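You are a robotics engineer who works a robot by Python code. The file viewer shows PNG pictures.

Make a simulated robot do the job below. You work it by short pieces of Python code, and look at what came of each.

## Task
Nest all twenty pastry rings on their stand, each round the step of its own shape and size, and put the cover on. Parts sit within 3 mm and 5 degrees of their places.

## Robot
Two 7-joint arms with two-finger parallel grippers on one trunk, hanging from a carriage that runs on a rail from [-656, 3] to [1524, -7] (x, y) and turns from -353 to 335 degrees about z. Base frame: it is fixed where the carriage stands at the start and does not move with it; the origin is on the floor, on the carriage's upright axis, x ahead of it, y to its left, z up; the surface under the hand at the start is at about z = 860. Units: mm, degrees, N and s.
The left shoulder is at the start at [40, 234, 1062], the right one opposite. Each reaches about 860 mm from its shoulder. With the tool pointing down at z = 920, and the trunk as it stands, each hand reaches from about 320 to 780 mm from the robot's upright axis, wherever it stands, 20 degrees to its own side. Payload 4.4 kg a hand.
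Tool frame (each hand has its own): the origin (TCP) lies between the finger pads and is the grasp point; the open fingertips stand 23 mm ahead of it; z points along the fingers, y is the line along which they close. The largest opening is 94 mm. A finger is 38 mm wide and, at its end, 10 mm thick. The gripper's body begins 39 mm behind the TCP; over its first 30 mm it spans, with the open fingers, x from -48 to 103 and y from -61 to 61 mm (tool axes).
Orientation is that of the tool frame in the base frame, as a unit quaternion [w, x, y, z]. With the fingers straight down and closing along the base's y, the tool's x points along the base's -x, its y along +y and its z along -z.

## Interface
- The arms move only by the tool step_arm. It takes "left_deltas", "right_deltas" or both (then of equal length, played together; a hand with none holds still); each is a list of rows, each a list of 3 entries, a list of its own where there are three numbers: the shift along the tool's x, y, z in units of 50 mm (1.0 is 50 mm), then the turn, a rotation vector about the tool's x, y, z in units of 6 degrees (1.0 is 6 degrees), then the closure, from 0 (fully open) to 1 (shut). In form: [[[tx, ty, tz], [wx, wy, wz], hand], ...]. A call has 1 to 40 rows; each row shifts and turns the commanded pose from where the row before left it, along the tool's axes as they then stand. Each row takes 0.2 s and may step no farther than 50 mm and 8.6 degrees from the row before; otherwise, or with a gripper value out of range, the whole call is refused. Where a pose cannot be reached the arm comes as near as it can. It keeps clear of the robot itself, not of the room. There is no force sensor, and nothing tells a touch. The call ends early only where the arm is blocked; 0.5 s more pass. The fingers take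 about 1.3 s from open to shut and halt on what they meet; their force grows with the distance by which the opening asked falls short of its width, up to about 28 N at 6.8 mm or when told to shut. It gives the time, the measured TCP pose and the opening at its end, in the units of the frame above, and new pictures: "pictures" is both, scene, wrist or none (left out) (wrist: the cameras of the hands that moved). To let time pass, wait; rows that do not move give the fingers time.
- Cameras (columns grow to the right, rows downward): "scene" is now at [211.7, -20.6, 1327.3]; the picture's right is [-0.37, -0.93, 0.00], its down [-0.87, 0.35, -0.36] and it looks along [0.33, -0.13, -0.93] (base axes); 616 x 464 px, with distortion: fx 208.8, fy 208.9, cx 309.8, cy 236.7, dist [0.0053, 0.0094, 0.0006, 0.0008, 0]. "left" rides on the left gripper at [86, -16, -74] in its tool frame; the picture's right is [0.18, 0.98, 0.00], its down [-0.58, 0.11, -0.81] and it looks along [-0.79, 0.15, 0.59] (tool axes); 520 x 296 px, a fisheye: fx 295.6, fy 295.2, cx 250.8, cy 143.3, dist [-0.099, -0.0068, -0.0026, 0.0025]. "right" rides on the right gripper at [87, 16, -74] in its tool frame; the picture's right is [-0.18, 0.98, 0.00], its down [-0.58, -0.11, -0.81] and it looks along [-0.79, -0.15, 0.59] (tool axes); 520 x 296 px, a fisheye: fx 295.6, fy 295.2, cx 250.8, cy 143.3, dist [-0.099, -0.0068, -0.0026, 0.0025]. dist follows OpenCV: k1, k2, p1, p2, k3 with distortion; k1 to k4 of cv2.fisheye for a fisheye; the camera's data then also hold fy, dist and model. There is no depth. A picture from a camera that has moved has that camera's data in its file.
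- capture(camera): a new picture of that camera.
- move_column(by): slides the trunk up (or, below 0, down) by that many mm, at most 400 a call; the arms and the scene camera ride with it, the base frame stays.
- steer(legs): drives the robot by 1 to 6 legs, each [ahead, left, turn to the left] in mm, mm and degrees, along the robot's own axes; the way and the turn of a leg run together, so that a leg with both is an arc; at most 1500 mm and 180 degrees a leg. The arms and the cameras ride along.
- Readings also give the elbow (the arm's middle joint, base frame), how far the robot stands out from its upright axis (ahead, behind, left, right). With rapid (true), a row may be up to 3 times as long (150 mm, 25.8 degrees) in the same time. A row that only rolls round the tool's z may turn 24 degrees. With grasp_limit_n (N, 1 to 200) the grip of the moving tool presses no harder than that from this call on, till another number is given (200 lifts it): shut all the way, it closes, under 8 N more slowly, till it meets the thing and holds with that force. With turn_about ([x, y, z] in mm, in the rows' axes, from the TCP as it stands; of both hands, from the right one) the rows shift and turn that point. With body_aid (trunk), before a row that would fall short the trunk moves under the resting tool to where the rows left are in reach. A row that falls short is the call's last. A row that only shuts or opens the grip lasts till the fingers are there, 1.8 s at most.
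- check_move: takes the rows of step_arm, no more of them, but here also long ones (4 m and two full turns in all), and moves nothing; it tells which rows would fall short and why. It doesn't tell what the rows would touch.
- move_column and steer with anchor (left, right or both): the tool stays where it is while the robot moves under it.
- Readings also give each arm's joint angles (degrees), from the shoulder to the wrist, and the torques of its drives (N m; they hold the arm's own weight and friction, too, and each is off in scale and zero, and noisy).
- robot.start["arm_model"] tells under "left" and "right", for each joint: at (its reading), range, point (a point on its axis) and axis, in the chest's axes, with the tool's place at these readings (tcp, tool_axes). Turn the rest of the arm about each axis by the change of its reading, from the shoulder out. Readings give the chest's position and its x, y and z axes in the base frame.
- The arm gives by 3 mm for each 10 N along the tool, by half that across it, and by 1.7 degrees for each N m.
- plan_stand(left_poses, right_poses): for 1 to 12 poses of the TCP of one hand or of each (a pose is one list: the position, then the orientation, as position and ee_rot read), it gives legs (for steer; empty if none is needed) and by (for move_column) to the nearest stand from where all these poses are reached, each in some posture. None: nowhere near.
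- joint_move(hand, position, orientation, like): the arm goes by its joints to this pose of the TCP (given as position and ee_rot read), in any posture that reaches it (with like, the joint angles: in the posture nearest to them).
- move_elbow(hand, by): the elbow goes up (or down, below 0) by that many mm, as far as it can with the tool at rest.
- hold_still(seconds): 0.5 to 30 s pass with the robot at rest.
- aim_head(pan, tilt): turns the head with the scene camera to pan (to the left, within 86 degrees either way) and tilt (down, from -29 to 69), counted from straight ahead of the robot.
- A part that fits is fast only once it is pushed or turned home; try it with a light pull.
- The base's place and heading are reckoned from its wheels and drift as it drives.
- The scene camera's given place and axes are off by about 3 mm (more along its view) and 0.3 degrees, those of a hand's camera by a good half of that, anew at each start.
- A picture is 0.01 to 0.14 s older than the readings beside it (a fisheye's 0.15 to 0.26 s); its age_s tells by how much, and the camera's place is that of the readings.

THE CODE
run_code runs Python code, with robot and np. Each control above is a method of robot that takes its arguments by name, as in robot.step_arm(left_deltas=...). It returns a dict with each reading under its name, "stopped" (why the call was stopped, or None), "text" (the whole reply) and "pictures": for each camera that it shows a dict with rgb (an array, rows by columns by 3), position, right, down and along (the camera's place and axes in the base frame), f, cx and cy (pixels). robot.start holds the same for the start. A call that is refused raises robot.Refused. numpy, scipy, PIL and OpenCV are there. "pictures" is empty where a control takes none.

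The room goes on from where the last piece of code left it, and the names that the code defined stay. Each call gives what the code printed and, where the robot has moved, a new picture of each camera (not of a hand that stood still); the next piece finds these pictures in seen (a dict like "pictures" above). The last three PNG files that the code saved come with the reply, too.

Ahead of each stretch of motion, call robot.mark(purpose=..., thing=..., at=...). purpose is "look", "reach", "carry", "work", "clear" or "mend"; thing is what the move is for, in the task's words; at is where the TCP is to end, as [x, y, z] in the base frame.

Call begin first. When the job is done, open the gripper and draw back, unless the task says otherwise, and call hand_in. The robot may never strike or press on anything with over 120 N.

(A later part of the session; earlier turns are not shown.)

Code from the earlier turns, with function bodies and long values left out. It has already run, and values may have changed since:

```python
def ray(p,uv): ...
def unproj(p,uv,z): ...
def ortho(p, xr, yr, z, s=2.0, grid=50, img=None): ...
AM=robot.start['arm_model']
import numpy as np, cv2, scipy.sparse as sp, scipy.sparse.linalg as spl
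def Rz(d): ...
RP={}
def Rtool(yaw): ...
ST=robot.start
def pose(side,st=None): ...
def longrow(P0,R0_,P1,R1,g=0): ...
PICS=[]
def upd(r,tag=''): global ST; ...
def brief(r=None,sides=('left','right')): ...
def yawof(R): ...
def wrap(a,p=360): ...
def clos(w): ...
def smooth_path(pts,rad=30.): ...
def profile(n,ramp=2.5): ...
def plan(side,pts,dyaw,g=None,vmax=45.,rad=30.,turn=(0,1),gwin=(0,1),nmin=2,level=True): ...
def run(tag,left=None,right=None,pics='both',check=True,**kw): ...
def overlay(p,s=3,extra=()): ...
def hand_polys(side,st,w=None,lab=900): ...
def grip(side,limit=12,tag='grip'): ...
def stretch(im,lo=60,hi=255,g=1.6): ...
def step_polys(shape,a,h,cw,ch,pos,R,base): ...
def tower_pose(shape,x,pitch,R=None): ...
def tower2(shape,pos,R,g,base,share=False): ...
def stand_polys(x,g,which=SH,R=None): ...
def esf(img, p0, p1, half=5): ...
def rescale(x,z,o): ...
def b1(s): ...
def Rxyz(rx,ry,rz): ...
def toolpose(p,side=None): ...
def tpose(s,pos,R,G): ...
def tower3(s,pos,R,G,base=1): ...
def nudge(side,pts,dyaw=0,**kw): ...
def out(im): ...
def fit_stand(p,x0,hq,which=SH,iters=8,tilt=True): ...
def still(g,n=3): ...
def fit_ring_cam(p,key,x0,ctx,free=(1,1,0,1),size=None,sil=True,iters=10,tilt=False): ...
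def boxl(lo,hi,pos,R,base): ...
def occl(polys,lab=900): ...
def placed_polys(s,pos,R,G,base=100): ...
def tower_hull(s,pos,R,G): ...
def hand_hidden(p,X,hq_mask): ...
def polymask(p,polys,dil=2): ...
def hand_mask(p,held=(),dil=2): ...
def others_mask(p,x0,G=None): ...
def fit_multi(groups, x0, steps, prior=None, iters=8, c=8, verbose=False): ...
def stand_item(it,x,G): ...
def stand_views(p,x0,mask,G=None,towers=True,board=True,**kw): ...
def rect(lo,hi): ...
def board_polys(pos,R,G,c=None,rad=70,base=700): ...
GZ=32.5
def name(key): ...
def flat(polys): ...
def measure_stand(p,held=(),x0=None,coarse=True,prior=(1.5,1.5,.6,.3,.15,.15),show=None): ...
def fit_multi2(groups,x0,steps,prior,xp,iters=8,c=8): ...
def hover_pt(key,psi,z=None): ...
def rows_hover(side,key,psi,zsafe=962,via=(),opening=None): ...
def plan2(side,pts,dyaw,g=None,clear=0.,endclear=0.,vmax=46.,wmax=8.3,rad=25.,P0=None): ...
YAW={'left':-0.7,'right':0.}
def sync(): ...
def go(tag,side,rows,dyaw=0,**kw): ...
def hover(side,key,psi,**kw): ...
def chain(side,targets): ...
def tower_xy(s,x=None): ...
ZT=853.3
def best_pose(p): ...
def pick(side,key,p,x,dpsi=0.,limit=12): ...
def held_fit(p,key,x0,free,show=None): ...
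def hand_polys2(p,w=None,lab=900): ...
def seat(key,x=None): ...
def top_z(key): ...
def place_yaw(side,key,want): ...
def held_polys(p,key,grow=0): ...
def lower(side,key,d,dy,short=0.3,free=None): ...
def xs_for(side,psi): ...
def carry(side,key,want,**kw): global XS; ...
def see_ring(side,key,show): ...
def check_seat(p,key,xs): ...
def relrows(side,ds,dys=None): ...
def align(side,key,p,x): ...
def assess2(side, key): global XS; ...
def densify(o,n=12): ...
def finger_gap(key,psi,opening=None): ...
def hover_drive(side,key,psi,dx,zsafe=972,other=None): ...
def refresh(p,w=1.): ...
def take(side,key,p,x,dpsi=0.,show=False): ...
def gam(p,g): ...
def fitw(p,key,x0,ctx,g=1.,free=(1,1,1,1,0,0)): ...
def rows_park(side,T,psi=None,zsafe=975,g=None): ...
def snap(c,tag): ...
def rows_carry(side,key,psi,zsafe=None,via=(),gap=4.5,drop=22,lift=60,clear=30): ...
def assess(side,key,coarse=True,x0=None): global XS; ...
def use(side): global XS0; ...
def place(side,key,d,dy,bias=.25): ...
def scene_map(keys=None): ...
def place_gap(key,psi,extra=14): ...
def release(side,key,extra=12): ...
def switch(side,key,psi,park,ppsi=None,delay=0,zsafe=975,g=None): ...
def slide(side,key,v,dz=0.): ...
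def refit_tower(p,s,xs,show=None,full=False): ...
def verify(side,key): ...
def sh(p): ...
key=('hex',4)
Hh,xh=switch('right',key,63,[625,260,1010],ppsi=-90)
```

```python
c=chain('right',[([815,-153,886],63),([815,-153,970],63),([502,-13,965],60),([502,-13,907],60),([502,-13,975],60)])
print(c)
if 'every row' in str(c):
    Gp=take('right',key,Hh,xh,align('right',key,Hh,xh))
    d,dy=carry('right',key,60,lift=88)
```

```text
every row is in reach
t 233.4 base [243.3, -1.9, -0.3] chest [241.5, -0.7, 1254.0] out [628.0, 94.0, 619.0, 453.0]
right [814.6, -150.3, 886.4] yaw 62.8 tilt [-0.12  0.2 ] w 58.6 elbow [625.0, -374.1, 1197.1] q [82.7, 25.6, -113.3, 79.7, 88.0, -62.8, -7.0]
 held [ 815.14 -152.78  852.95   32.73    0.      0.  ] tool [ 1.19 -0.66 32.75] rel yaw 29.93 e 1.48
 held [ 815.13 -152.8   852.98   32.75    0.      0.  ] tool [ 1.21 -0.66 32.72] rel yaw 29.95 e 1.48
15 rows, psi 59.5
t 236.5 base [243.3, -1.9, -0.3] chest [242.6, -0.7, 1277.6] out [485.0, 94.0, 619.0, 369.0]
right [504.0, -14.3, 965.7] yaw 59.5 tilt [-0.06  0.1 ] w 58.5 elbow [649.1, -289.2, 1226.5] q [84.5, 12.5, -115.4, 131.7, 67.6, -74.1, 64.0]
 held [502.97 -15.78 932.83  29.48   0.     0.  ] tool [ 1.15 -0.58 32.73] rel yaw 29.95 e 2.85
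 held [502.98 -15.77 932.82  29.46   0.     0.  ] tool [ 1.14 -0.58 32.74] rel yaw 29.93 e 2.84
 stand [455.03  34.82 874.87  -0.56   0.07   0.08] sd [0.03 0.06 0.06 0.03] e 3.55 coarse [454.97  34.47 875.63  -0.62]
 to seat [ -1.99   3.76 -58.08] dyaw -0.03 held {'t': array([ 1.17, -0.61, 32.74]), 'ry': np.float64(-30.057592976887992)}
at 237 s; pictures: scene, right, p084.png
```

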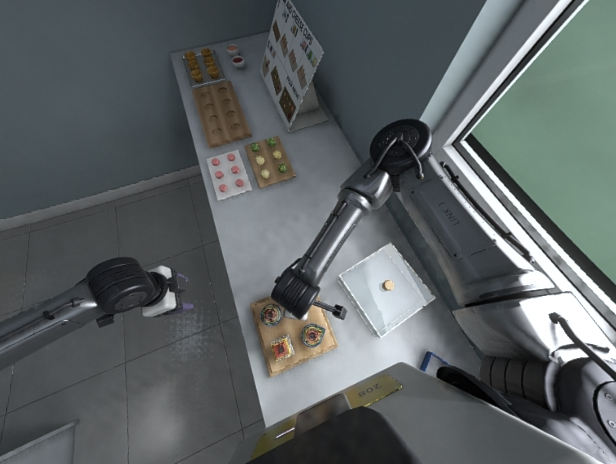

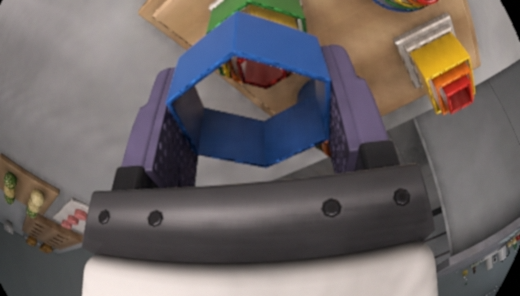

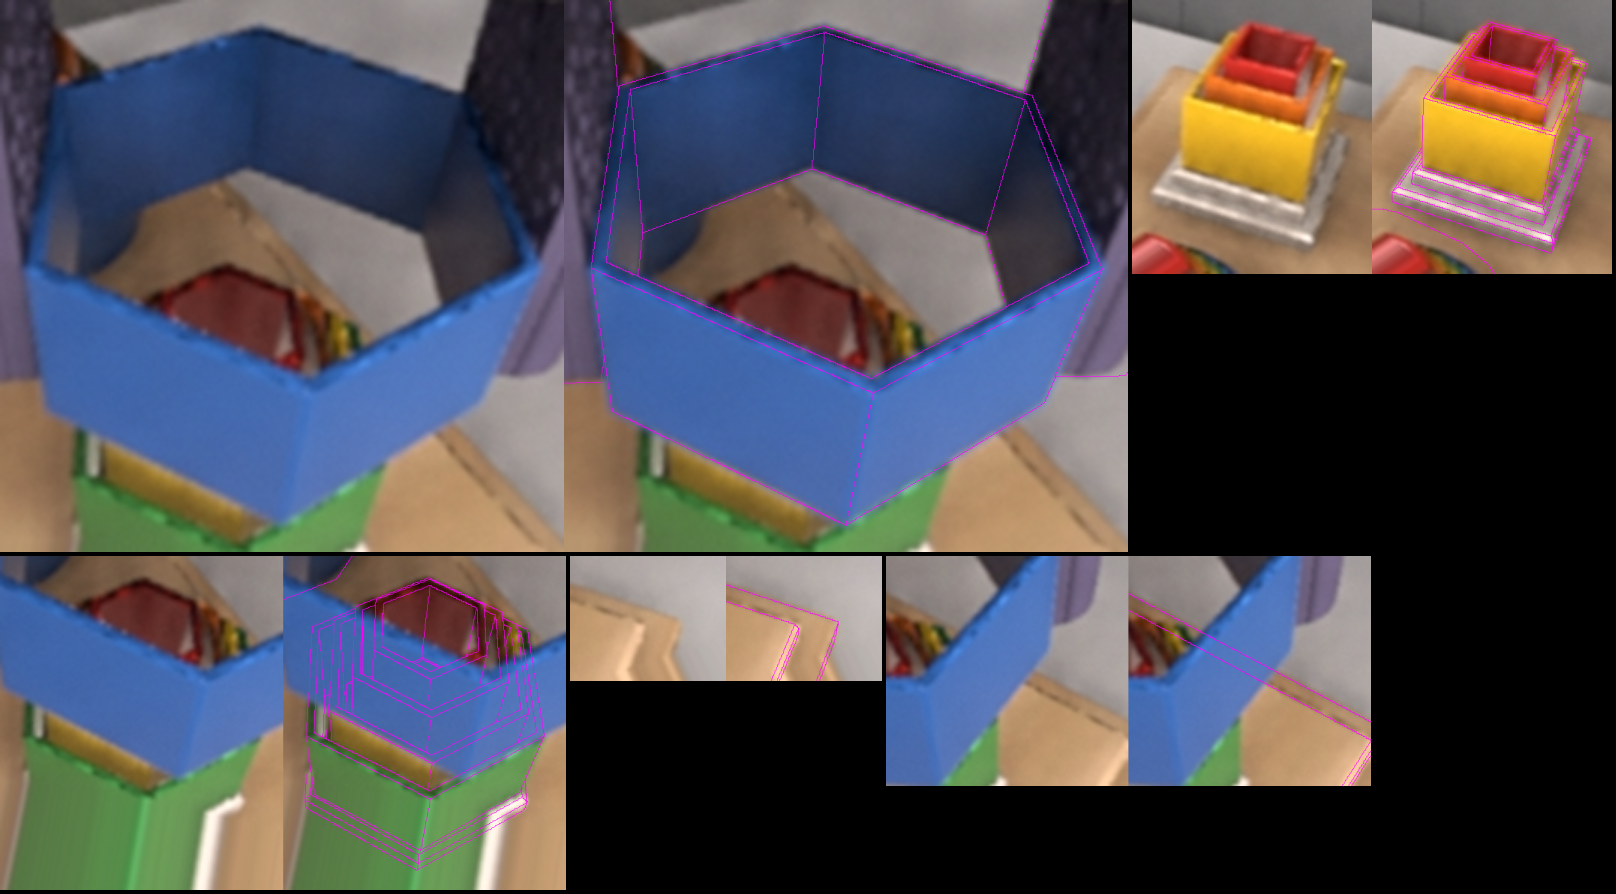

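```python
Vp=place('right',key,d,dy)
```

```text
asked [ -1.91   3.84 -57.98] moved [ -2.9   3.6 -57.2] torque change [-0.86 -0.34  0.85  0.7  -0.13  0.23  0.03]
 stand [454.86  33.05 875.17  -0.78  -0.16   0.35] sd [0.02 0.04 0.03 0.02] e 3.33 coarse [454.77  33.27 875.43  -0.8 ]
 seat check: off [0.36 1.11 0.  ] yaw -0.18 e 2.59 | free [ 0.47  1.41 -0.57] tilt [0.06 0.15] e 2.53 | seat in tool [ 4.03 -1.44 32.5 ] held [ 1.17 -0.61 32.74]
  hex offsets [('red', -0.4, 0.9, 1.2, 0.0), ('orange', 0.6, 0.8, 0.4, 0.0), ('yellow', 0.1, -0.0, 0.2, 0.0), ('green', 0.1, -0.1, -0.1, 0.0), ('blue', 0.2, 1.1, -0.1, 0.0)] e 3.01
 landing error [-0.77 -2.87  0.24] tool [ 2.86 -0.82 -0.24]
at 239 s; pictures: scene, right, p085.png
```

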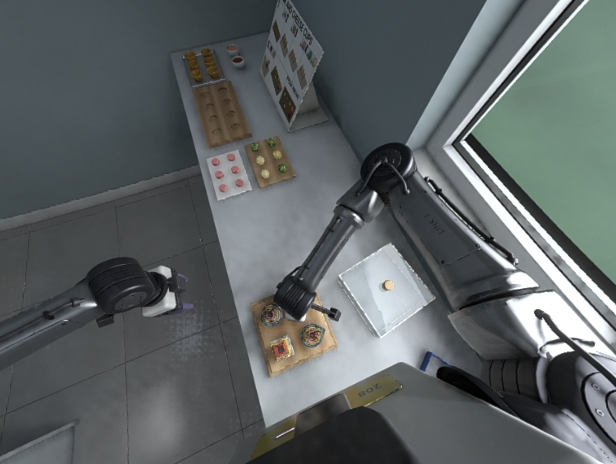

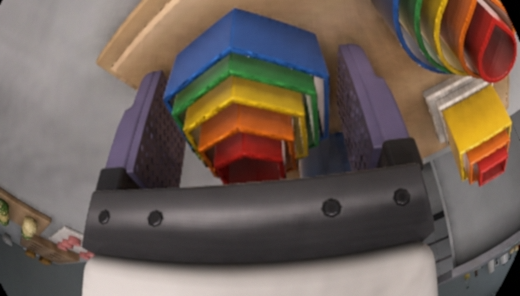

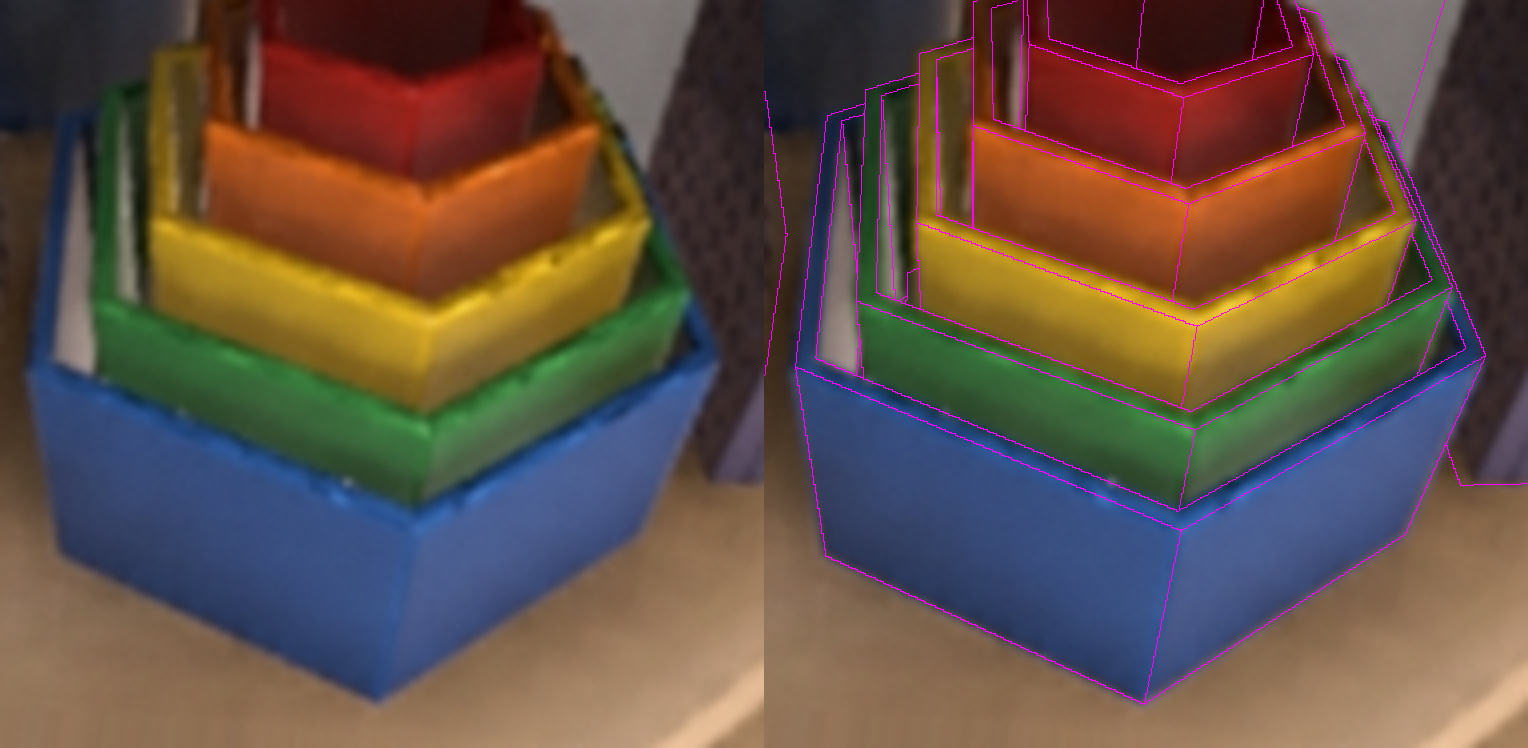

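```python
def chain2(seq,bx=None):
    """seq: list of dicts side->(xyz,psi); bx: hypothetical base x"""
    dx=0 if bx is None else bx-ST['robot x, y, heading'][0]
    cur={s:(pose(s)[0].copy(),YAW[s]) for s in('left','right')};rows={'left':[],'right':[]};lab=[]
    for j,st in enumerate(seq):
        n=max(int(abs(v[1]-cur[s][1])//100)+1 for s,v in st.items())
        for i in range(n):
            for s in rows:
                P,y=cur[s]
                if s in st:
                    T=np.array(st[s][0],float)-[dx,0,0];Pn=P+(T-P)/(n-i);yn=y+(st[s][1]-y)/(n-i)
                else: Pn,yn=P,y
                r=longrow(P,Rtool(y),Pn,Rtool(yn),0.2);rows[s].append([[float(a) for a in r[0]],[float(a) for a in r[1]],r[2]]);cur[s]=(Pn,yn)
            lab.append(j)
    return robot.check_move(left_deltas=rows['left'],right_deltas=rows['right'])['text'][:330],lab
print(ST['trunk travel left (down, up)'])
for bx in(-185,-150,-220):
  for rp in([620,-285,1012],[620,-285,1120]):
    park=dict(right=([bx+rp[0],rp[1],rp[2]],63))
    up=dict(right=([bx+259,-13,1000],59))
    for ps,pp in[(-114.6,-90)]:
        g=[dict(left=([36,-210,975],ps)),dict(left=([36,-222,886],ps)),dict(left=([36,-222,975],ps)),dict(left=([408,75,968],pp)),dict(left=([408,75,913],pp))]
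        print(bx,rp,'green',ps,chain2([up,park]+g,bx))
    for ps,pp in[(-56,-90),(-146,-90)]:
        b=[dict(left=([408,75,975],-90)),dict(left=([207,-280,985],ps)),dict(left=([207,-296,886],ps)),dict(left=([207,-296,985],ps)),dict(left=([408,75,968],pp)),dict(left=([408,75,907],pp))]
        print(bx,rp,'blue',ps,chain2([up,park]+b,bx))
```

```text
[-413.0, 357.0]
-185 [620, -285, 1012] green -114.6 ('every row is in reach', [0, 1, 2, 3, 4, 5, 6])
-185 [620, -285, 1012] blue -56 ('left hand would fall short: row 4, 5, 6 (row 4: joint 2 at its end (1 is at the shoulder); short by 11.0 mm and 1.0 degrees; another posture of the arm reaches the last pose; with body_aid the robot looks for a place from which the rows are in reach)', [0, 1, 2, 3, 4, 5, 6, 7])
-185 [620, -285, 1012] blue -146 ('left hand would fall short: row 4, 5, 6 (row 4: joint 2 at its end (1 is at the shoulder); short by 11.0 mm and 2.0 degrees; another posture of the arm reaches the last pose; with body_aid the robot looks for a place from which the rows are in reach)', [0, 1, 2, 3, 4, 5, 6, 7])
-185 [620, -285, 1120] green -114.6 ('every row is in reach', [0, 1, 2, 3, 4, 5, 6])
-185 [620, -285, 1120] blue -56 ('left hand would fall short: row 4, 5, 6 (row 4: joint 2 at its end (1 is at the shoulder); short by 11.0 mm and 1.0 degrees; another posture of the arm reaches the last pose; with body_aid the robot looks for a place from which the rows are in reach)', [0, 1, 2, 3, 4, 5, 6, 7])
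-185 [620, -285, 1120] blue -146 ('left hand would fall short: row 4, 5, 6 (row 4: joint 2 at its end (1 is at the shoulder); short by 11.0 mm and 2.0 degrees; another posture of the arm reaches the last pose; with body_aid the robot looks for a place from which the rows are in reach)', [0, 1, 2, 3, 4, 5, 6, 7])
-150 [620, -285, 1012] green -114.6 ('every row is in reach', [0, 1, 2, 3, 4, 5, 6])
-150 [620, -285, 1012] blue -56 ('left hand would fall short: row 4, 5, 6 (row 4: joint 2 at its end (1 is at the shoulder); short by 7.0 mm and 1.0 degrees; another posture of the arm reaches the last pose; with body_aid the robot looks for a place from which the rows are in reach)', [0, 1, 2, 3, 4, 5, 6, 7])
-150 [620, -285, 1012] blue -146 ('left hand would fall short: row 4, 5, 6 (row 4: joint 2 at its end (1 is at the shoulder); short by 7.0 mm and 1.0 degrees; another posture of the arm reaches the last pose; with body_aid the robot looks for a place from which the rows are in reach)', [0, 1, 2, 3, 4, 5, 6, 7])
-150 [620, -285, 1120] green -114.6 ('every row is in reach', [0, 1, 2, 3, 4, 5, 6])
-150 [620, -285, 1120] blue -56 ('left hand would fall short: row 4, 5, 6 (row 4: joint 2 at its end (1 is at the shoulder); short by 7.0 mm and 1.0 degrees; another posture of the arm reaches the last pose; with body_aid the robot looks for a place from which the rows are in reach)', [0, 1, 2, 3, 4, 5, 6, 7])
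-150 [620, -285, 1120] blue -146 ('left hand would fall short: row 4, 5, 6 (row 4: joint 2 at its end (1 is at the shoulder); short by 7.0 mm and 1.0 degrees; another posture of the arm reaches the last pose; with body_aid the robot looks for a place from which the rows are in reach)', [0, 1, 2, 3, 4, 5, 6, 7])
-220 [620, -285, 1012] green -114.6 ('every row is in reach', [0, 1, 2, 3, 4, 5, 6])
-220 [620, -285, 1012] blue -56 ('left hand would fall short: row 4, 5, 6 (row 4: joint 2 at its end (1 is at the shoulder); short by 20.0 mm and 2.0 degrees; another posture of the arm reaches the last pose; with body_aid the robot looks for a place from which the rows are in reach)', [0, 1, 2, 3, 4, 5, 6, 7])
-220 [620, -285, 1012] blue -146 ('left hand would fall short: row 4, 5, 6 (row 4: joint 2 at its end (1 is at the shoulder); short by 20.0 mm and 3.0 degrees; another posture of the arm reaches the last pose; with body_aid the robot looks for a place from which the rows are in reach)', [0, 1, 2, 3, 4, 5, 6, 7])
-220 [620, -285, 1120] green -114.6 ('every row is in reach', [0, 1, 2, 3, 4, 5, 6])
-220 [620, -285, 1120] blue -56 ('left hand would fall short: row 4, 5, 6 (row 4: joint 2 at its end (1 is at the shoulder); short by 20.0 mm and 2.0 degrees; another posture of the arm reaches the last pose; with body_aid the robot looks for a place from which the rows are in reach)', [0, 1, 2, 3, 4, 5, 6, 7])
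-220 [620, -285, 1120] blue -146 ('left hand would fall short: row 4, 5, 6 (row 4: joint 2 at its end (1 is at the shoulder); short by 20.0 mm and 3.0 degrees; another posture of the arm reaches the last pose; with body_aid the robot looks for a place from which the rows are in reach)', [0, 1, 2, 3, 4, 5, 6, 7])
at 239 s; pictures: scene
```

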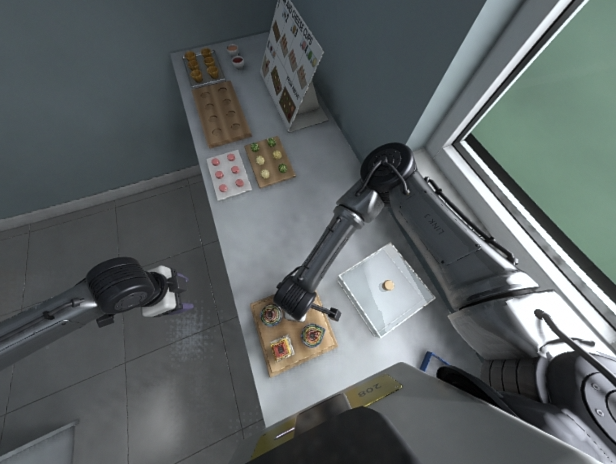

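```python
for bx in(-135,-120,-105,-90,-60):
  for rp in([620,-285,1012],):
    park=dict(right=([bx+rp[0],rp[1],rp[2]],63))
    up=dict(right=([bx+259,-13,1000],59))
    for ps,pp in[(-114.6,-90),(-24.6,0)]:
        g=[dict(left=([36,-210,975],ps)),dict(left=([36,-222,886],ps)),dict(left=([36,-222,975],ps)),dict(left=([408,75,968],pp)),dict(left=([408,75,913],pp))]
        print(bx,rp,'green',ps,chain2([up,park]+g,bx)[0][:150])
    for ps,pp in[(-56,-90),(-146,-90)]:
        b=[dict(left=([408,75,975],-90)),dict(left=([207,-280,985],ps)),dict(left=([207,-296,886],ps)),dict(left=([207,-296,985],ps)),dict(left=([408,75,968],pp)),dict(left=([408,75,907],pp))]
        print(bx,rp,'blue',ps,chain2([up,park]+b,bx)[0][:150])
print(AM['left']['range'])
for kk,yw in [(('square',3),-24.6),(('square',4),34)]:
    for n in range(-2,2): print(kk,yw+90*n,finger_gap(kk,yw+90*n),'| place',90*n,place_gap(kk,90*n))
```

```text
-135 [620, -285, 1012] green -114.6 every row is in reach
-135 [620, -285, 1012] green -24.6 every row is in reach
-135 [620, -285, 1012] blue -56 left hand would fall short: row 4, 5, 6 (row 4: joint 2 at its end (1 is at the shoulder); short by 9.0 mm and 1.0 degrees; another posture of the arm
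-135 [620, -285, 1012] blue -146 left hand would fall short: row 4, 5, 6 (row 4: joint 2 at its end (1 is at the shoulder); short by 9.0 mm and 1.0 degrees; another posture of the arm
-120 [620, -285, 1012] green -114.6 every row is in reach
-120 [620, -285, 1012] green -24.6 every row is in reach
-120 [620, -285, 1012] blue -56 left hand would fall short: row 4, 5, 6 (row 4: joint 2 at its end (1 is at the shoulder); short by 9.0 mm and 1.0 degrees; another posture of the arm
-120 [620, -285, 1012] blue -146 left hand would fall short: row 4, 5, 6 (row 4: joint 2 at its end (1 is at the shoulder); short by 9.0 mm and 1.0 degrees; another posture of the arm
-105 [620, -285, 1012] green -114.6 every row is in reach
-105 [620, -285, 1012] green -24.6 every row is in reach
-105 [620, -285, 1012] blue -56 left hand would fall short: row 4, 5, 6 (row 4: joint 2 at its end (1 is at the shoulder); short by 10.0 mm and 1.0 degrees; another posture of the ar
-105 [620, -285, 1012] blue -146 left hand would fall short: row 4, 5, 6 (row 4: joint 2 at its end (1 is at the shoulder); short by 10.0 mm and 1.0 degrees; another posture of the ar
-90 [620, -285, 1012] green -114.6 left hand would fall short: row 5 (row 5: the arm would meet the robot's body; short by 54.0 mm and 0.0 degrees; another posture of the arm reaches th
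-90 [620, -285, 1012] green -24.6 left hand would fall short: row 5 (row 5: the arm would meet the robot's body; short by 54.0 mm and 0.0 degrees; another posture of the arm reaches th
-90 [620, -285, 1012] blue -56 left hand would fall short: row 4, 5, 6 (row 4: joint 2 at its end (1 is at the shoulder); short by 12.0 mm and 1.0 degrees; another posture of the ar
-90 [620, -285, 1012] blue -146 left hand would fall short: row 4, 5, 6 (row 4: joint 2 at its end (1 is at the shoulder); short by 12.0 mm and 2.0 degrees; another posture of the ar
-60 [620, -285, 1012] green -114.6 left hand would fall short: row 3, 4, 5 (row 3: the arm would meet the robot's body; short by 65.0 mm and 3.0 degrees; another posture of the arm reac
-60 [620, -285, 1012] green -24.6 left hand would fall short: row 3, 4, 5 (row 3: the arm would meet the robot's body; short by 65.0 mm and 7.0 degrees; another posture of the arm reac
-60 [620, -285, 1012] blue -56 left hand would fall short: row 4, 5, 6 (row 4: joint 2 at its end (1 is at the shoulder); short by 16.0 mm and 1.0 degrees; another posture of the ar
-60 [620, -285, 1012] blue -146 left hand would fall short: row 4, 5, 6 (row 4: joint 2 at its end (1 is at the shoulder); short by 16.0 mm and 2.0 degrees; another posture of the ar
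[[-66.0, 170.0], [-23.0, 147.0], [-147.0, 147.0], [2.0, 144.0], [-164.0, 164.0], [-115.0, 115.0], [-172.0, 172.0]]
('square', 3) -204.6 [(127.1, ('square', 4)), (265.6, 'cover')] | place -180 [(15.4, 'drop'), (44.2, 'round')]
('square', 3) -114.6 [(94.2, ('square', 4)), (252.7, 'cover')] | place -90 [(17.4, 'round'), (42.2, 'drop')]
('square', 3) -24.6 [(127.1, ('square', 4)), (265.6, 'cover')] | place 0 [(15.4, 'drop'), (44.2, 'round')]
('square', 3) 65.4 [(94.2, ('square', 4)), (252.7, 'cover')] | place 90 [(17.4, 'round'), (42.2, 'drop')]
('square', 4) -146 [(103.6, ('square', 3)), (109.7, 'cover')] | place -180 [(10.7, 'drop'), (44.2, 'round')]
('square', 4) -56 [(90.9, 'cover'), (116.5, ('square', 3))] | place -90 [(12.7, 'round'), (42.2, 'drop')]
('square', 4) 34 [(103.6, ('square', 3)), (109.7, 'cover')] | place 0 [(10.7, 'drop'), (44.2, 'round')]
('square', 4) 124 [(90.9, 'cover'), (116.5, ('square', 3))] | place 90 [(12.7, 'round'), (42.2, 'drop')]
at 239 s; pictures: scene
```

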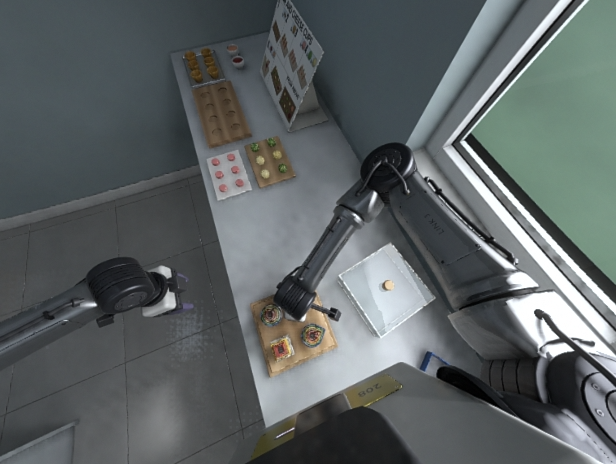

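```python
def hyp(seq,bx,hd=0,dz=0):
    """express world targets as they would stand for a base at bx, heading hd, trunk moved by dz; park poses given as ('rel',...)"""
    b0=ST['robot x, y, heading'];o=[]
    for st in seq:
        d={}
        for s,v in st.items():
            if v[0]=='rel': P=np.array(v[1],float);ps=v[2]
            else: P=Rz(-hd)@(np.array(v[0],float)-[bx,0,0]);ps=v[1]-hd
            d[s]=(P+[b0[0],0,-dz],ps)
        o.append(d)
    return chain2(o)[0][:170]
for bx,hd,dz in[(-150,0,-50),(-150,0,-100),(-150,0,-150),(-150,0,60),(-140,-4,0),(-140,-8,0)]:
    for rp in([620,-285,1012],[640,-240,1012]):
        park=dict(right=('rel',rp,63));up=dict(right=('rel',[259,-13,1000+dz],59))
        g=[dict(left=([36,-210,975],-114.6)),dict(left=([36,-222,886],-114.6)),dict(left=([36,-222,975],-114.6)),dict(left=([408,75,968],-90)),dict(left=([408,75,913],-90))]
        b=[dict(left=([408,75,975],-90)),dict(left=([207,-280,985],-56)),dict(left=([213,-306,886],-56)),dict(left=([207,-296,985],-56)),dict(left=([408,75,968],-90)),dict(left=([408,75,907],-90))]
        print(bx,hd,dz,rp,'|',hyp([up,park]+g+b,bx,hd,dz))
```

```text
-150 0 -50 [620, -285, 1012] | left hand would fall short: row 9, 10, 11 (row 9: joint 2 at its end (1 is at the shoulder); short by 8.0 mm and 1.0 degrees; another posture of the arm reaches the last 
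-150 0 -50 [640, -240, 1012] | left hand would fall short: row 9, 10, 11 (row 9: joint 2 at its end (1 is at the shoulder); short by 6.0 mm and 0.0 degrees; another posture of the arm reaches the last 
-150 0 -100 [620, -285, 1012] | left hand would fall short: row 9, 10, 11 (row 9: joint 2 at its end (1 is at the shoulder); short by 7.0 mm and 1.0 degrees; another posture of the arm reaches the last 
-150 0 -100 [640, -240, 1012] | left hand would fall short: row 9, 10, 11 (row 9: joint 2 at its end (1 is at the shoulder); short by 7.0 mm and 1.0 degrees; another posture of the arm reaches the last 
-150 0 -150 [620, -285, 1012] | left hand would fall short: row 5, 9, 10, 11 (row 5: joint 2 at its end (1 is at the shoulder); short by 56.0 mm and 1.0 degrees; another posture of the arm reaches the l
-150 0 -150 [640, -240, 1012] | left hand would fall short: row 5, 9, 10, 11 (row 5: joint 2 at its end (1 is at the shoulder); short by 56.0 mm and 1.0 degrees; another posture of the arm reaches the l
-150 0 60 [620, -285, 1012] | left hand would fall short: row 9, 10, 11 (row 9: joint 2 at its end (1 is at the shoulder); short by 12.0 mm and 1.0 degrees; another posture of the arm reaches the last
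-150 0 60 [640, -240, 1012] | left hand would fall short: row 9, 10, 11 (row 9: joint 2 at its end (1 is at the shoulder); short by 10.0 mm and 1.0 degrees; another posture of the arm reaches the last
-140 -4 0 [620, -285, 1012] | left hand would fall short: row 10, 11 (row 10: joint 2 at its end (1 is at the shoulder); short by 43.0 mm and 0.0 degrees; another posture of the arm reaches the last p
-140 -4 0 [640, -240, 1012] | left hand would fall short: row 10, 11 (row 10: joint 2 at its end (1 is at the shoulder); short by 41.0 mm and 0.0 degrees; another posture of the arm reaches the last p
-140 -8 0 [620, -285, 1012] | every row is in reach
-140 -8 0 [640, -240, 1012] | every row is in reach
at 239 s; pictures: scene
```

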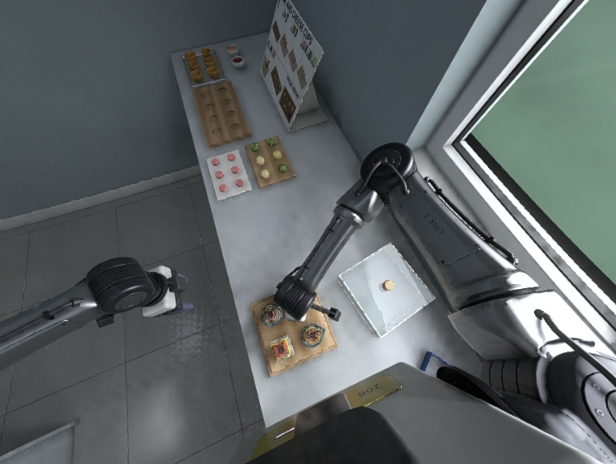

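```python
bx,hd=-140,-10
park=dict(right=('rel',[640,-240,1012],63));up=dict(right=('rel',[259,-13,1000],59))
g=[dict(left=([36,-210,990],-114.6)),dict(left=([36,-222,886],-114.6)),dict(left=([36,-222,990],-114.6)),dict(left=([408,75,968],-90)),dict(left=([408,75,913],-90))]
b=[dict(left=([408,75,985],-90)),dict(left=([207,-280,1000],-56)),dict(left=([213,-306,886],-56)),dict(left=([207,-296,1000],-56)),dict(left=([408,75,968],-90)),dict(left=([408,75,907],-90))]
print(hyp([up,park]+g+b,bx,hd))
for ps in(10,55,100):
    c=[dict(left=('rel',[380,300,1010],-90)),dict(right=([452,-258,1000],ps)),dict(right=([452,-258,945],ps)),dict(right=([452,-258,1035],ps)),dict(right=([455,33,1035],ps-10)),dict(right=([455,33,958],ps-10))]
    print(ps,hyp([up,park]+c,bx,hd))
S=seen['scene']
for uv in[(72,424),(70,460),(10,440)]:
    print(uv,[np.round(unproj(S,np.array([uv],float),z)).tolist() for z in(0,450,860)])
out(cv2.resize(S['rgb'][300:464,0:260],None,fx=4,fy=4,interpolation=cv2.INTER_CUBIC))
```

```text
every row is in reach
10 every row is in reach
55 every row is in reach
100 every row is in reach
(72, 424) [[448.0, 1441.0, -0.0], [450.0, 1014.0, 450.0], [451.0, 625.0, 860.0]]
(70, 460) [[289.0, 1438.0, 0.0], [337.0, 1012.0, 450.0], [381.0, 623.0, 860.0]]
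(10, 440) [[511.0, 1719.0, -0.0], [495.0, 1211.0, 450.0], [479.0, 747.0, 860.0]]
at 239 s; pictures: scene, p086.png
```

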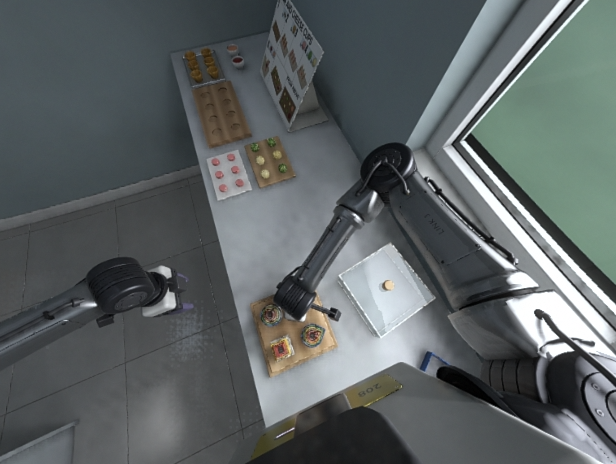

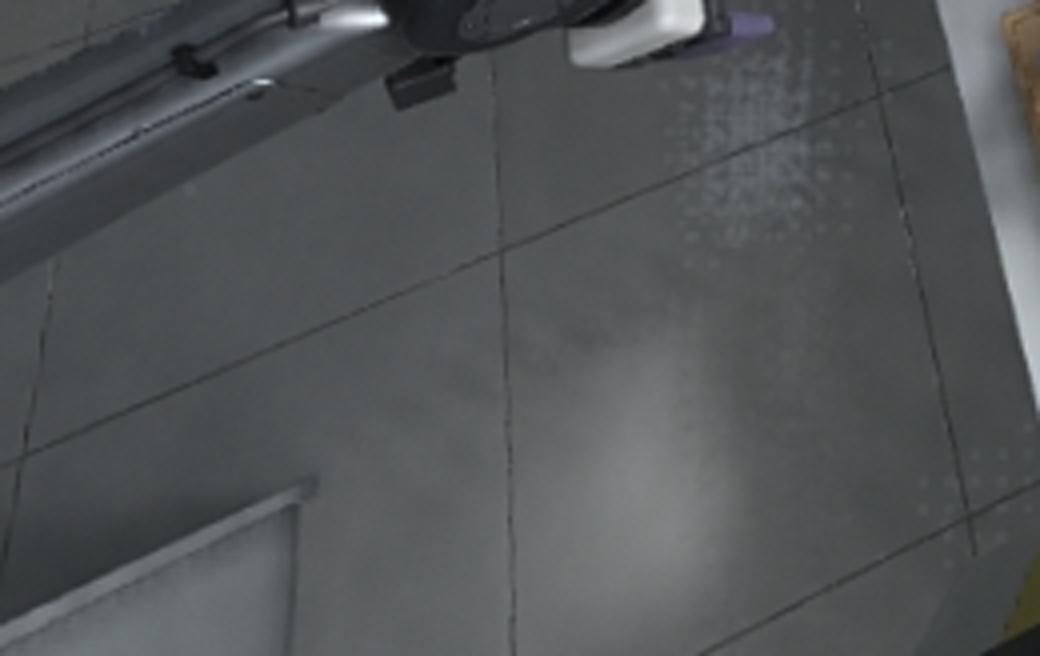

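```python
P=pose('right')[0];bx0=ST['robot x, y, heading'][0]
park=[bx0+640,-240,1012]
robot.mark(purpose='clear',thing='blue hexagon ring',at=[float(a) for a in park])
rows=plan2('right',[[P[0],P[1],1012],park],63-YAW['right'],clos(56),clear=(975-P[2])*.9,rad=40)
go('park right','right',rows,63-YAW['right']);brief()
print(ST['stands out'])
key=('square',3)
robot.mark(purpose='reach',thing=name(key),at=[float(RP[key][0]),float(RP[key][1]),ZT+GZ])
r=upd(robot.steer(legs=[[-140-bx0,0,0],[0,0,-10]]),'steer');sync();brief();print(r['stopped'],r['text'][:200])
```

```text
t 242.7 base [243.3, -1.9, -0.3] chest [241.5, -1.5, 1268.6] out [697.0, 94.0, 619.0, 485.0]
left [625.2, 260.1, 1009.1] yaw -89.8 tilt [-0.49 -0.49] w 61.3 elbow [494.2, 540.7, 1266.4] q [92.6, 60.5, -111.8, 129.3, 78.9, -73.9, -19.7]
right [883.0, -239.3, 1010.9] yaw 63.1 tilt [-0.08  0.35] w 56.1 elbow [614.3, -406.9, 1261.9] q [90.5, 31.5, -107.7, 70.2, 96.7, -73.5, -25.6]
[697.0, 94.0, 619.0, 485.0]
STOPPED stopped in leg 2: the robot was blocked; the commanded pose is now the measured one
t 249.2 base [-133.0, 3.2, -6.7] chest [-134.9, 0.0, 1268.2] out [697.0, 94.0, 619.0, 484.0]
left [277.9, 212.3, 1008.5] yaw -96.7 tilt [-0.34 -0.3 ] w 61.3 elbow [177.8, 509.0, 1265.9] q [92.6, 60.5, -111.8, 129.3, 78.9, -73.9, -19.7]
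right [474.0, -311.6, 1012.5] yaw 56.2 tilt [0.09 0.31] w 56.1 elbow [189.2, -447.9, 1262.4] q [90.5, 31.4, -107.7, 70.4, 96.6, -73.6, -25.2]
stopped in leg 2: the robot was blocked; the commanded pose is now the measured one time: 249.2
left_position: [277.9, 212.3, 1008.5]
left_ee_rot: [0.0, 0.747, 0.664, -0.004]
left_gripper_width: 61.3
left_joint angles: [92.6, 60.5, -111.8, 129.3, 78.9, -73.9, -19.7]
left_joint torque
at 249 s; pictures: scene, right, left
```

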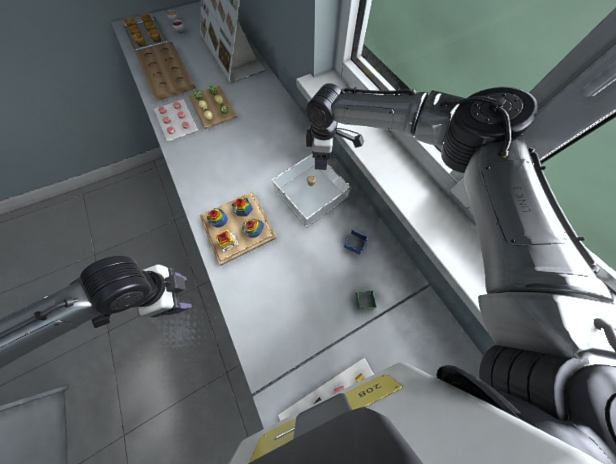

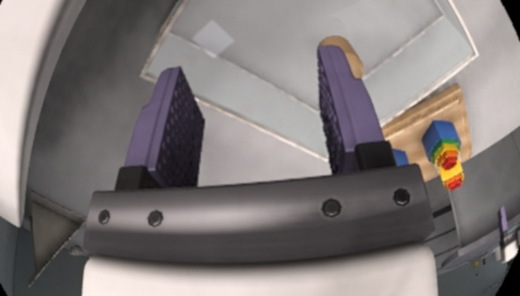

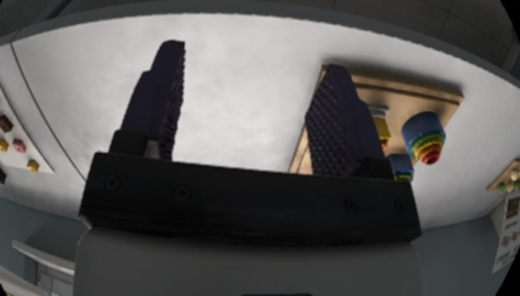

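```python
print(r['text'])
S=seen['scene']
print(S['position'])
out(cv2.resize(S['rgb'][0:300,330:616],None,fx=5,fy=5,interpolation=cv2.INTER_CUBIC))
```

```text
time: 249.2
left_position: [277.9, 212.3, 1008.5]
left_ee_rot: [0.0, 0.747, 0.664, -0.004]
left_gripper_width: 61.3
left_joint angles: [92.6, 60.5, -111.8, 129.3, 78.9, -73.9, -19.7]
left_joint torques: [12.35, -1.82, 9.41, 1.0, -0.16, -0.15, -0.02]
left_elbow: [177.8, 509.0, 1265.9]
right_position: [474.0, -311.6, 1012.5]
right_ee_rot: [0.002, -0.471, 0.882, 0.002]
right_gripper_width: 56.1
right_joint angles: [90.5, 31.4, -107.7, 70.4, 96.6, -73.6, -25.2]
right_joint torques: [19.59, -2.82, 9.81, -3.93, -0.09, 0.52, -0.44]
right_elbow: [189.2, -447.9, 1262.4]
trunk travel left (down, up): [-405.0, 365.0]
robot x, y, heading: [-133.0, 3.2, -6.7]
stands out: [697.0, 94.0, 619.0, 484.0]
chest position: [-134.9, 0.0, 1268.2]
chest axes: [[0.9925, -0.1219, 0.0], [0.1219, 0.9925, 0.0], [0.0, 0.0, 1.0]]
head pan, tilt: [-21.7, 69.0]
stopped in leg 2: the robot was blocked; the commanded pose is now the measured one
[  72.8  -45.8 1532.5]
at 249 s; pictures: p087.png
```

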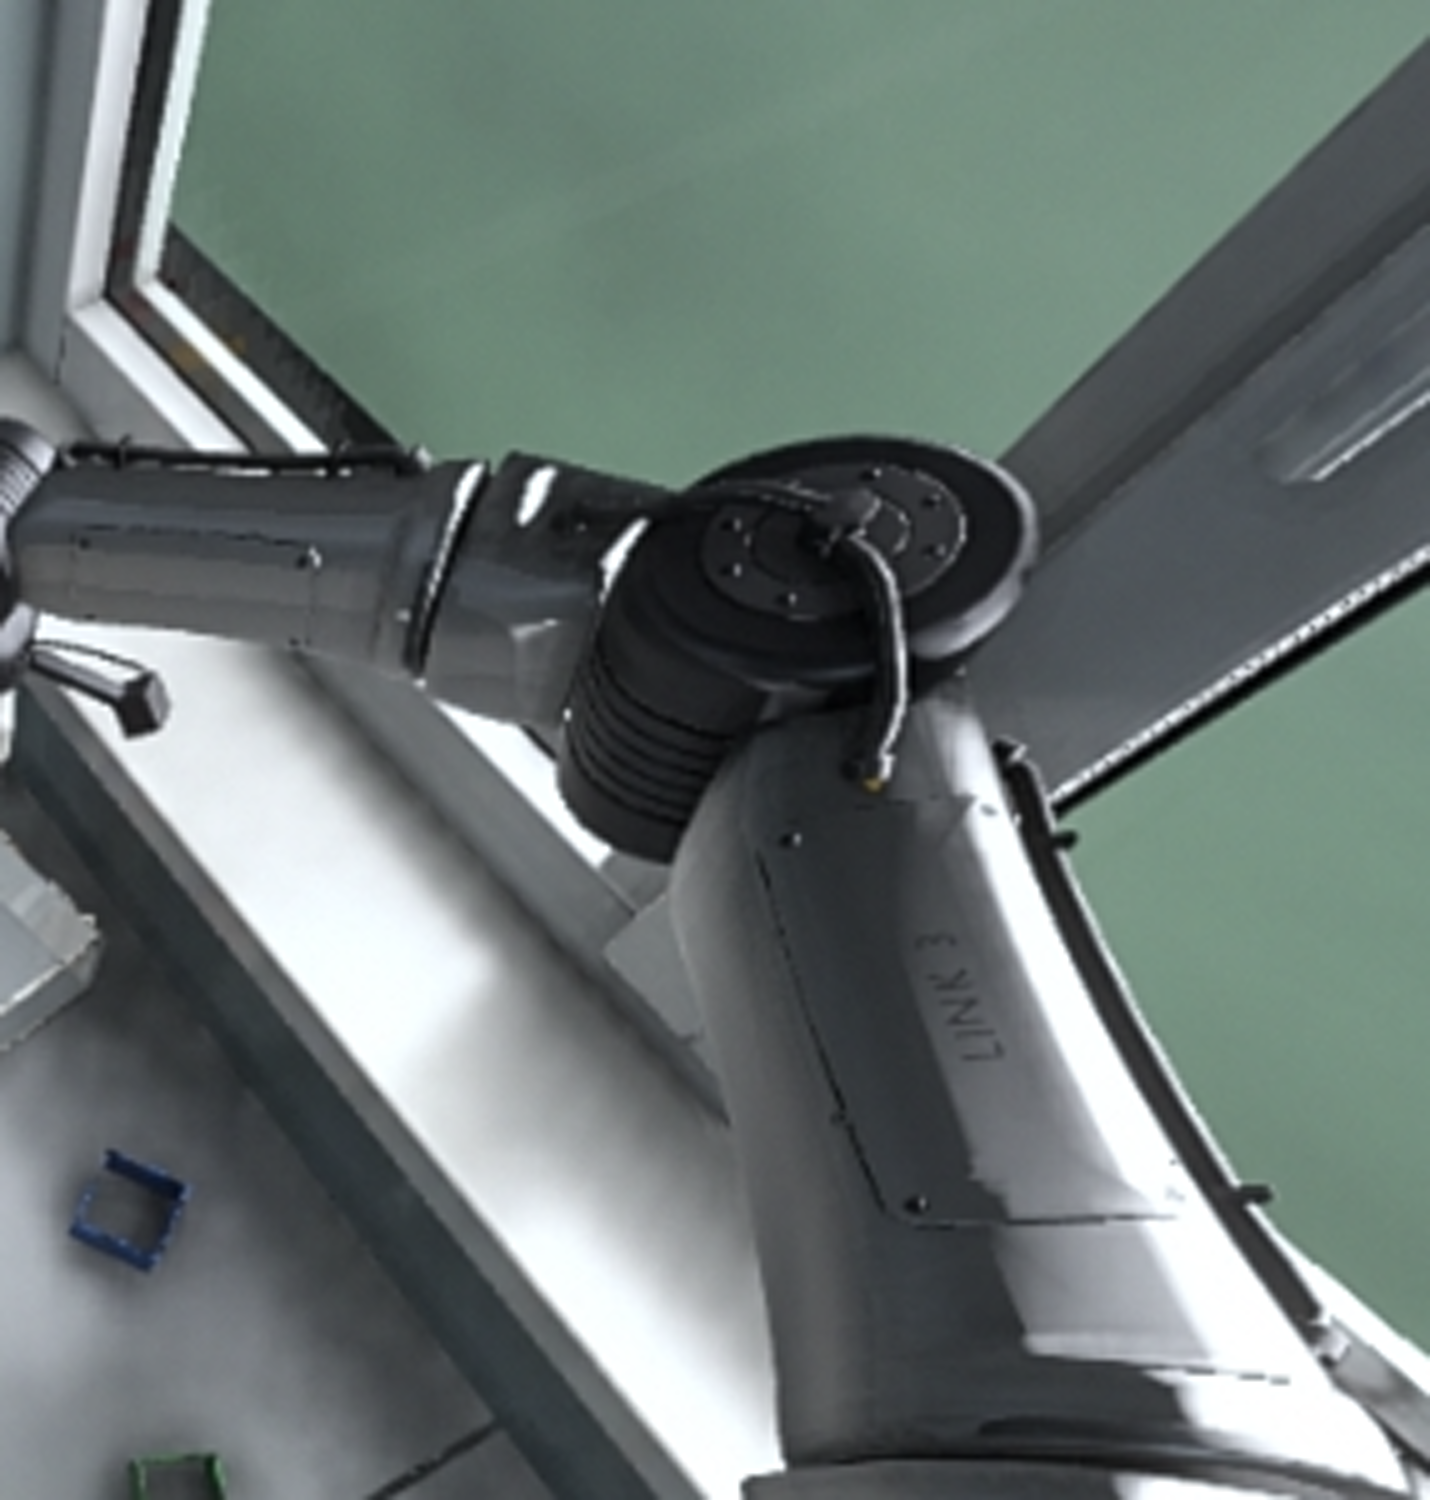

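```python
def at_y(p,uv,y):
    r_=np.array(ray(p,np.array([uv],float))).reshape(-1)[-3:];return np.array(p['position'])+r_*(y-p['position'][1])/r_[1]
f=lambda a,b:(330+a/5-.4,b/5-.4)
for nm,uv in[('handle low end',f(1290,475)),('handle upper',f(1425,350)),('post bottom L',f(608,945)),('post bottom R',f(685,1040)),('post R edge',f(1425,560)),('post L edge',f(1425,200)),('sill/frame line',f(600,985)),('sill/frame line2',f(340,690)),('sill front',f(400,1080))]:
    print(nm,[np.round(at_y(S,uv,y)).tolist() for y in(-423,-500,-530,-560,-589)])
print([ (i,p['tag'],np.round(p['position']).tolist()) for i,p in enumerate(PICS) if p['cam']=='scene'])
S0=robot.start['pictures']['scene'];out(cv2.resize(S0['rgb'],None,fx=2,fy=2,interpolation=cv2.INTER_CUBIC))
```

```text
handle low end [[130.0, -423.0, 1364.0], [141.0, -500.0, 1330.0], [146.0, -530.0, 1317.0], [150.0, -560.0, 1303.0], [155.0, -589.0, 1290.0]]
handle upper [[133.0, -423.0, 1385.0], [145.0, -500.0, 1355.0], [150.0, -530.0, 1344.0], [155.0, -560.0, 1332.0], [159.0, -589.0, 1321.0]]
post bottom L [[150.0, -423.0, 1161.0], [166.0, -500.0, 1085.0], [173.0, -530.0, 1056.0], [179.0, -560.0, 1026.0], [185.0, -589.0, 998.0]]
post bottom R [[102.0, -423.0, 1157.0], [108.0, -500.0, 1080.0], [111.0, -530.0, 1050.0], [113.0, -560.0, 1021.0], [115.0, -589.0, 992.0]]
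post R edge [[100.0, -423.0, 1364.0], [105.0, -500.0, 1329.0], [107.0, -530.0, 1316.0], [109.0, -560.0, 1302.0], [111.0, -589.0, 1290.0]]
post L edge [[155.0, -423.0, 1399.0], [172.0, -500.0, 1372.0], [178.0, -530.0, 1361.0], [185.0, -560.0, 1351.0], [191.0, -589.0, 1340.0]]
sill/frame line [[140.0, -423.0, 1145.0], [154.0, -500.0, 1066.0], [159.0, -530.0, 1035.0], [165.0, -560.0, 1004.0], [170.0, -589.0, 974.0]]
sill/frame line2 [[324.0, -423.0, 1149.0], [375.0, -500.0, 1071.0], [395.0, -530.0, 1040.0], [415.0, -560.0, 1010.0], [434.0, -589.0, 980.0]]
sill front [[172.0, -423.0, 1000.0], [193.0, -500.0, 891.0], [200.0, -530.0, 849.0], [208.0, -560.0, 806.0], [216.0, -589.0, 765.0]]
[]
at 249 s; pictures: p088.png
```

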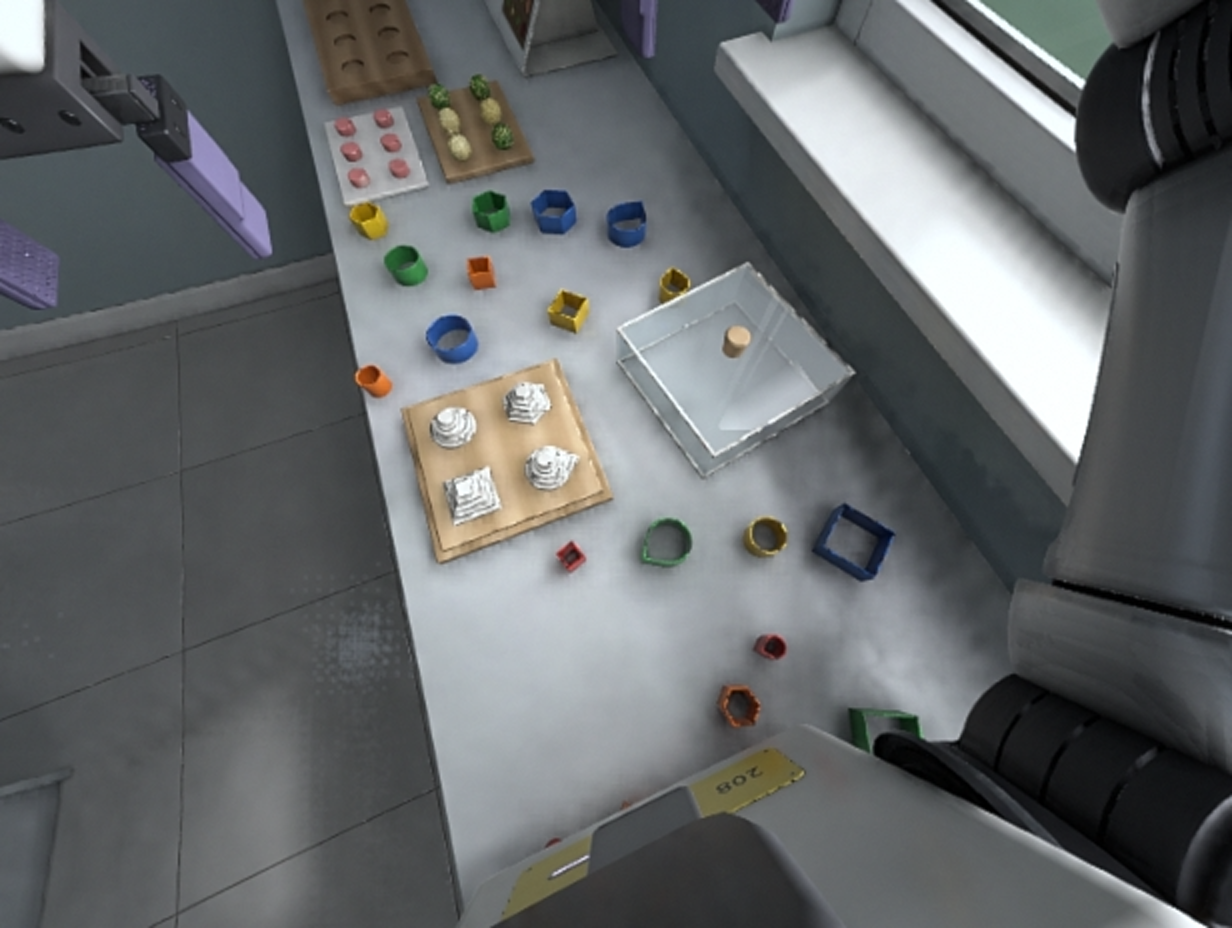

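```python
ims=[ortho(S,(-120,300),(-400,-120),ZT+2.8+14,s=2.5,grid=20)]
out(np.array(ims[0]))
for rp in([474,-311.6,1012],[492,-285,1012],[500,-265,1012],[492,-285,1050]):
    park=dict(right=(rp,56),left=([36,-210,990],-114.6))
    g=[dict(left=([36,-222,886],-114.6)),dict(left=([36,-222,990],-114.6)),dict(left=([408,75,968],-90)),dict(left=([408,75,913],-90))]
    b=[dict(left=([408,75,985],-90)),dict(left=([207,-280,975],-56)),dict(left=([207,-296,886],-56)),dict(left=([207,-296,975],-56)),dict(left=([408,75,968],-90)),dict(left=([408,75,907],-90))]
    print(rp,chain2([park]+g+b)[0][:200])
```

```text
[474, -311.6, 1012] every row is in reach
[492, -285, 1012] every row is in reach
[500, -265, 1012] every row is in reach
[492, -285, 1050] every row is in reach
at 249 s; pictures: scene, p089.png
```

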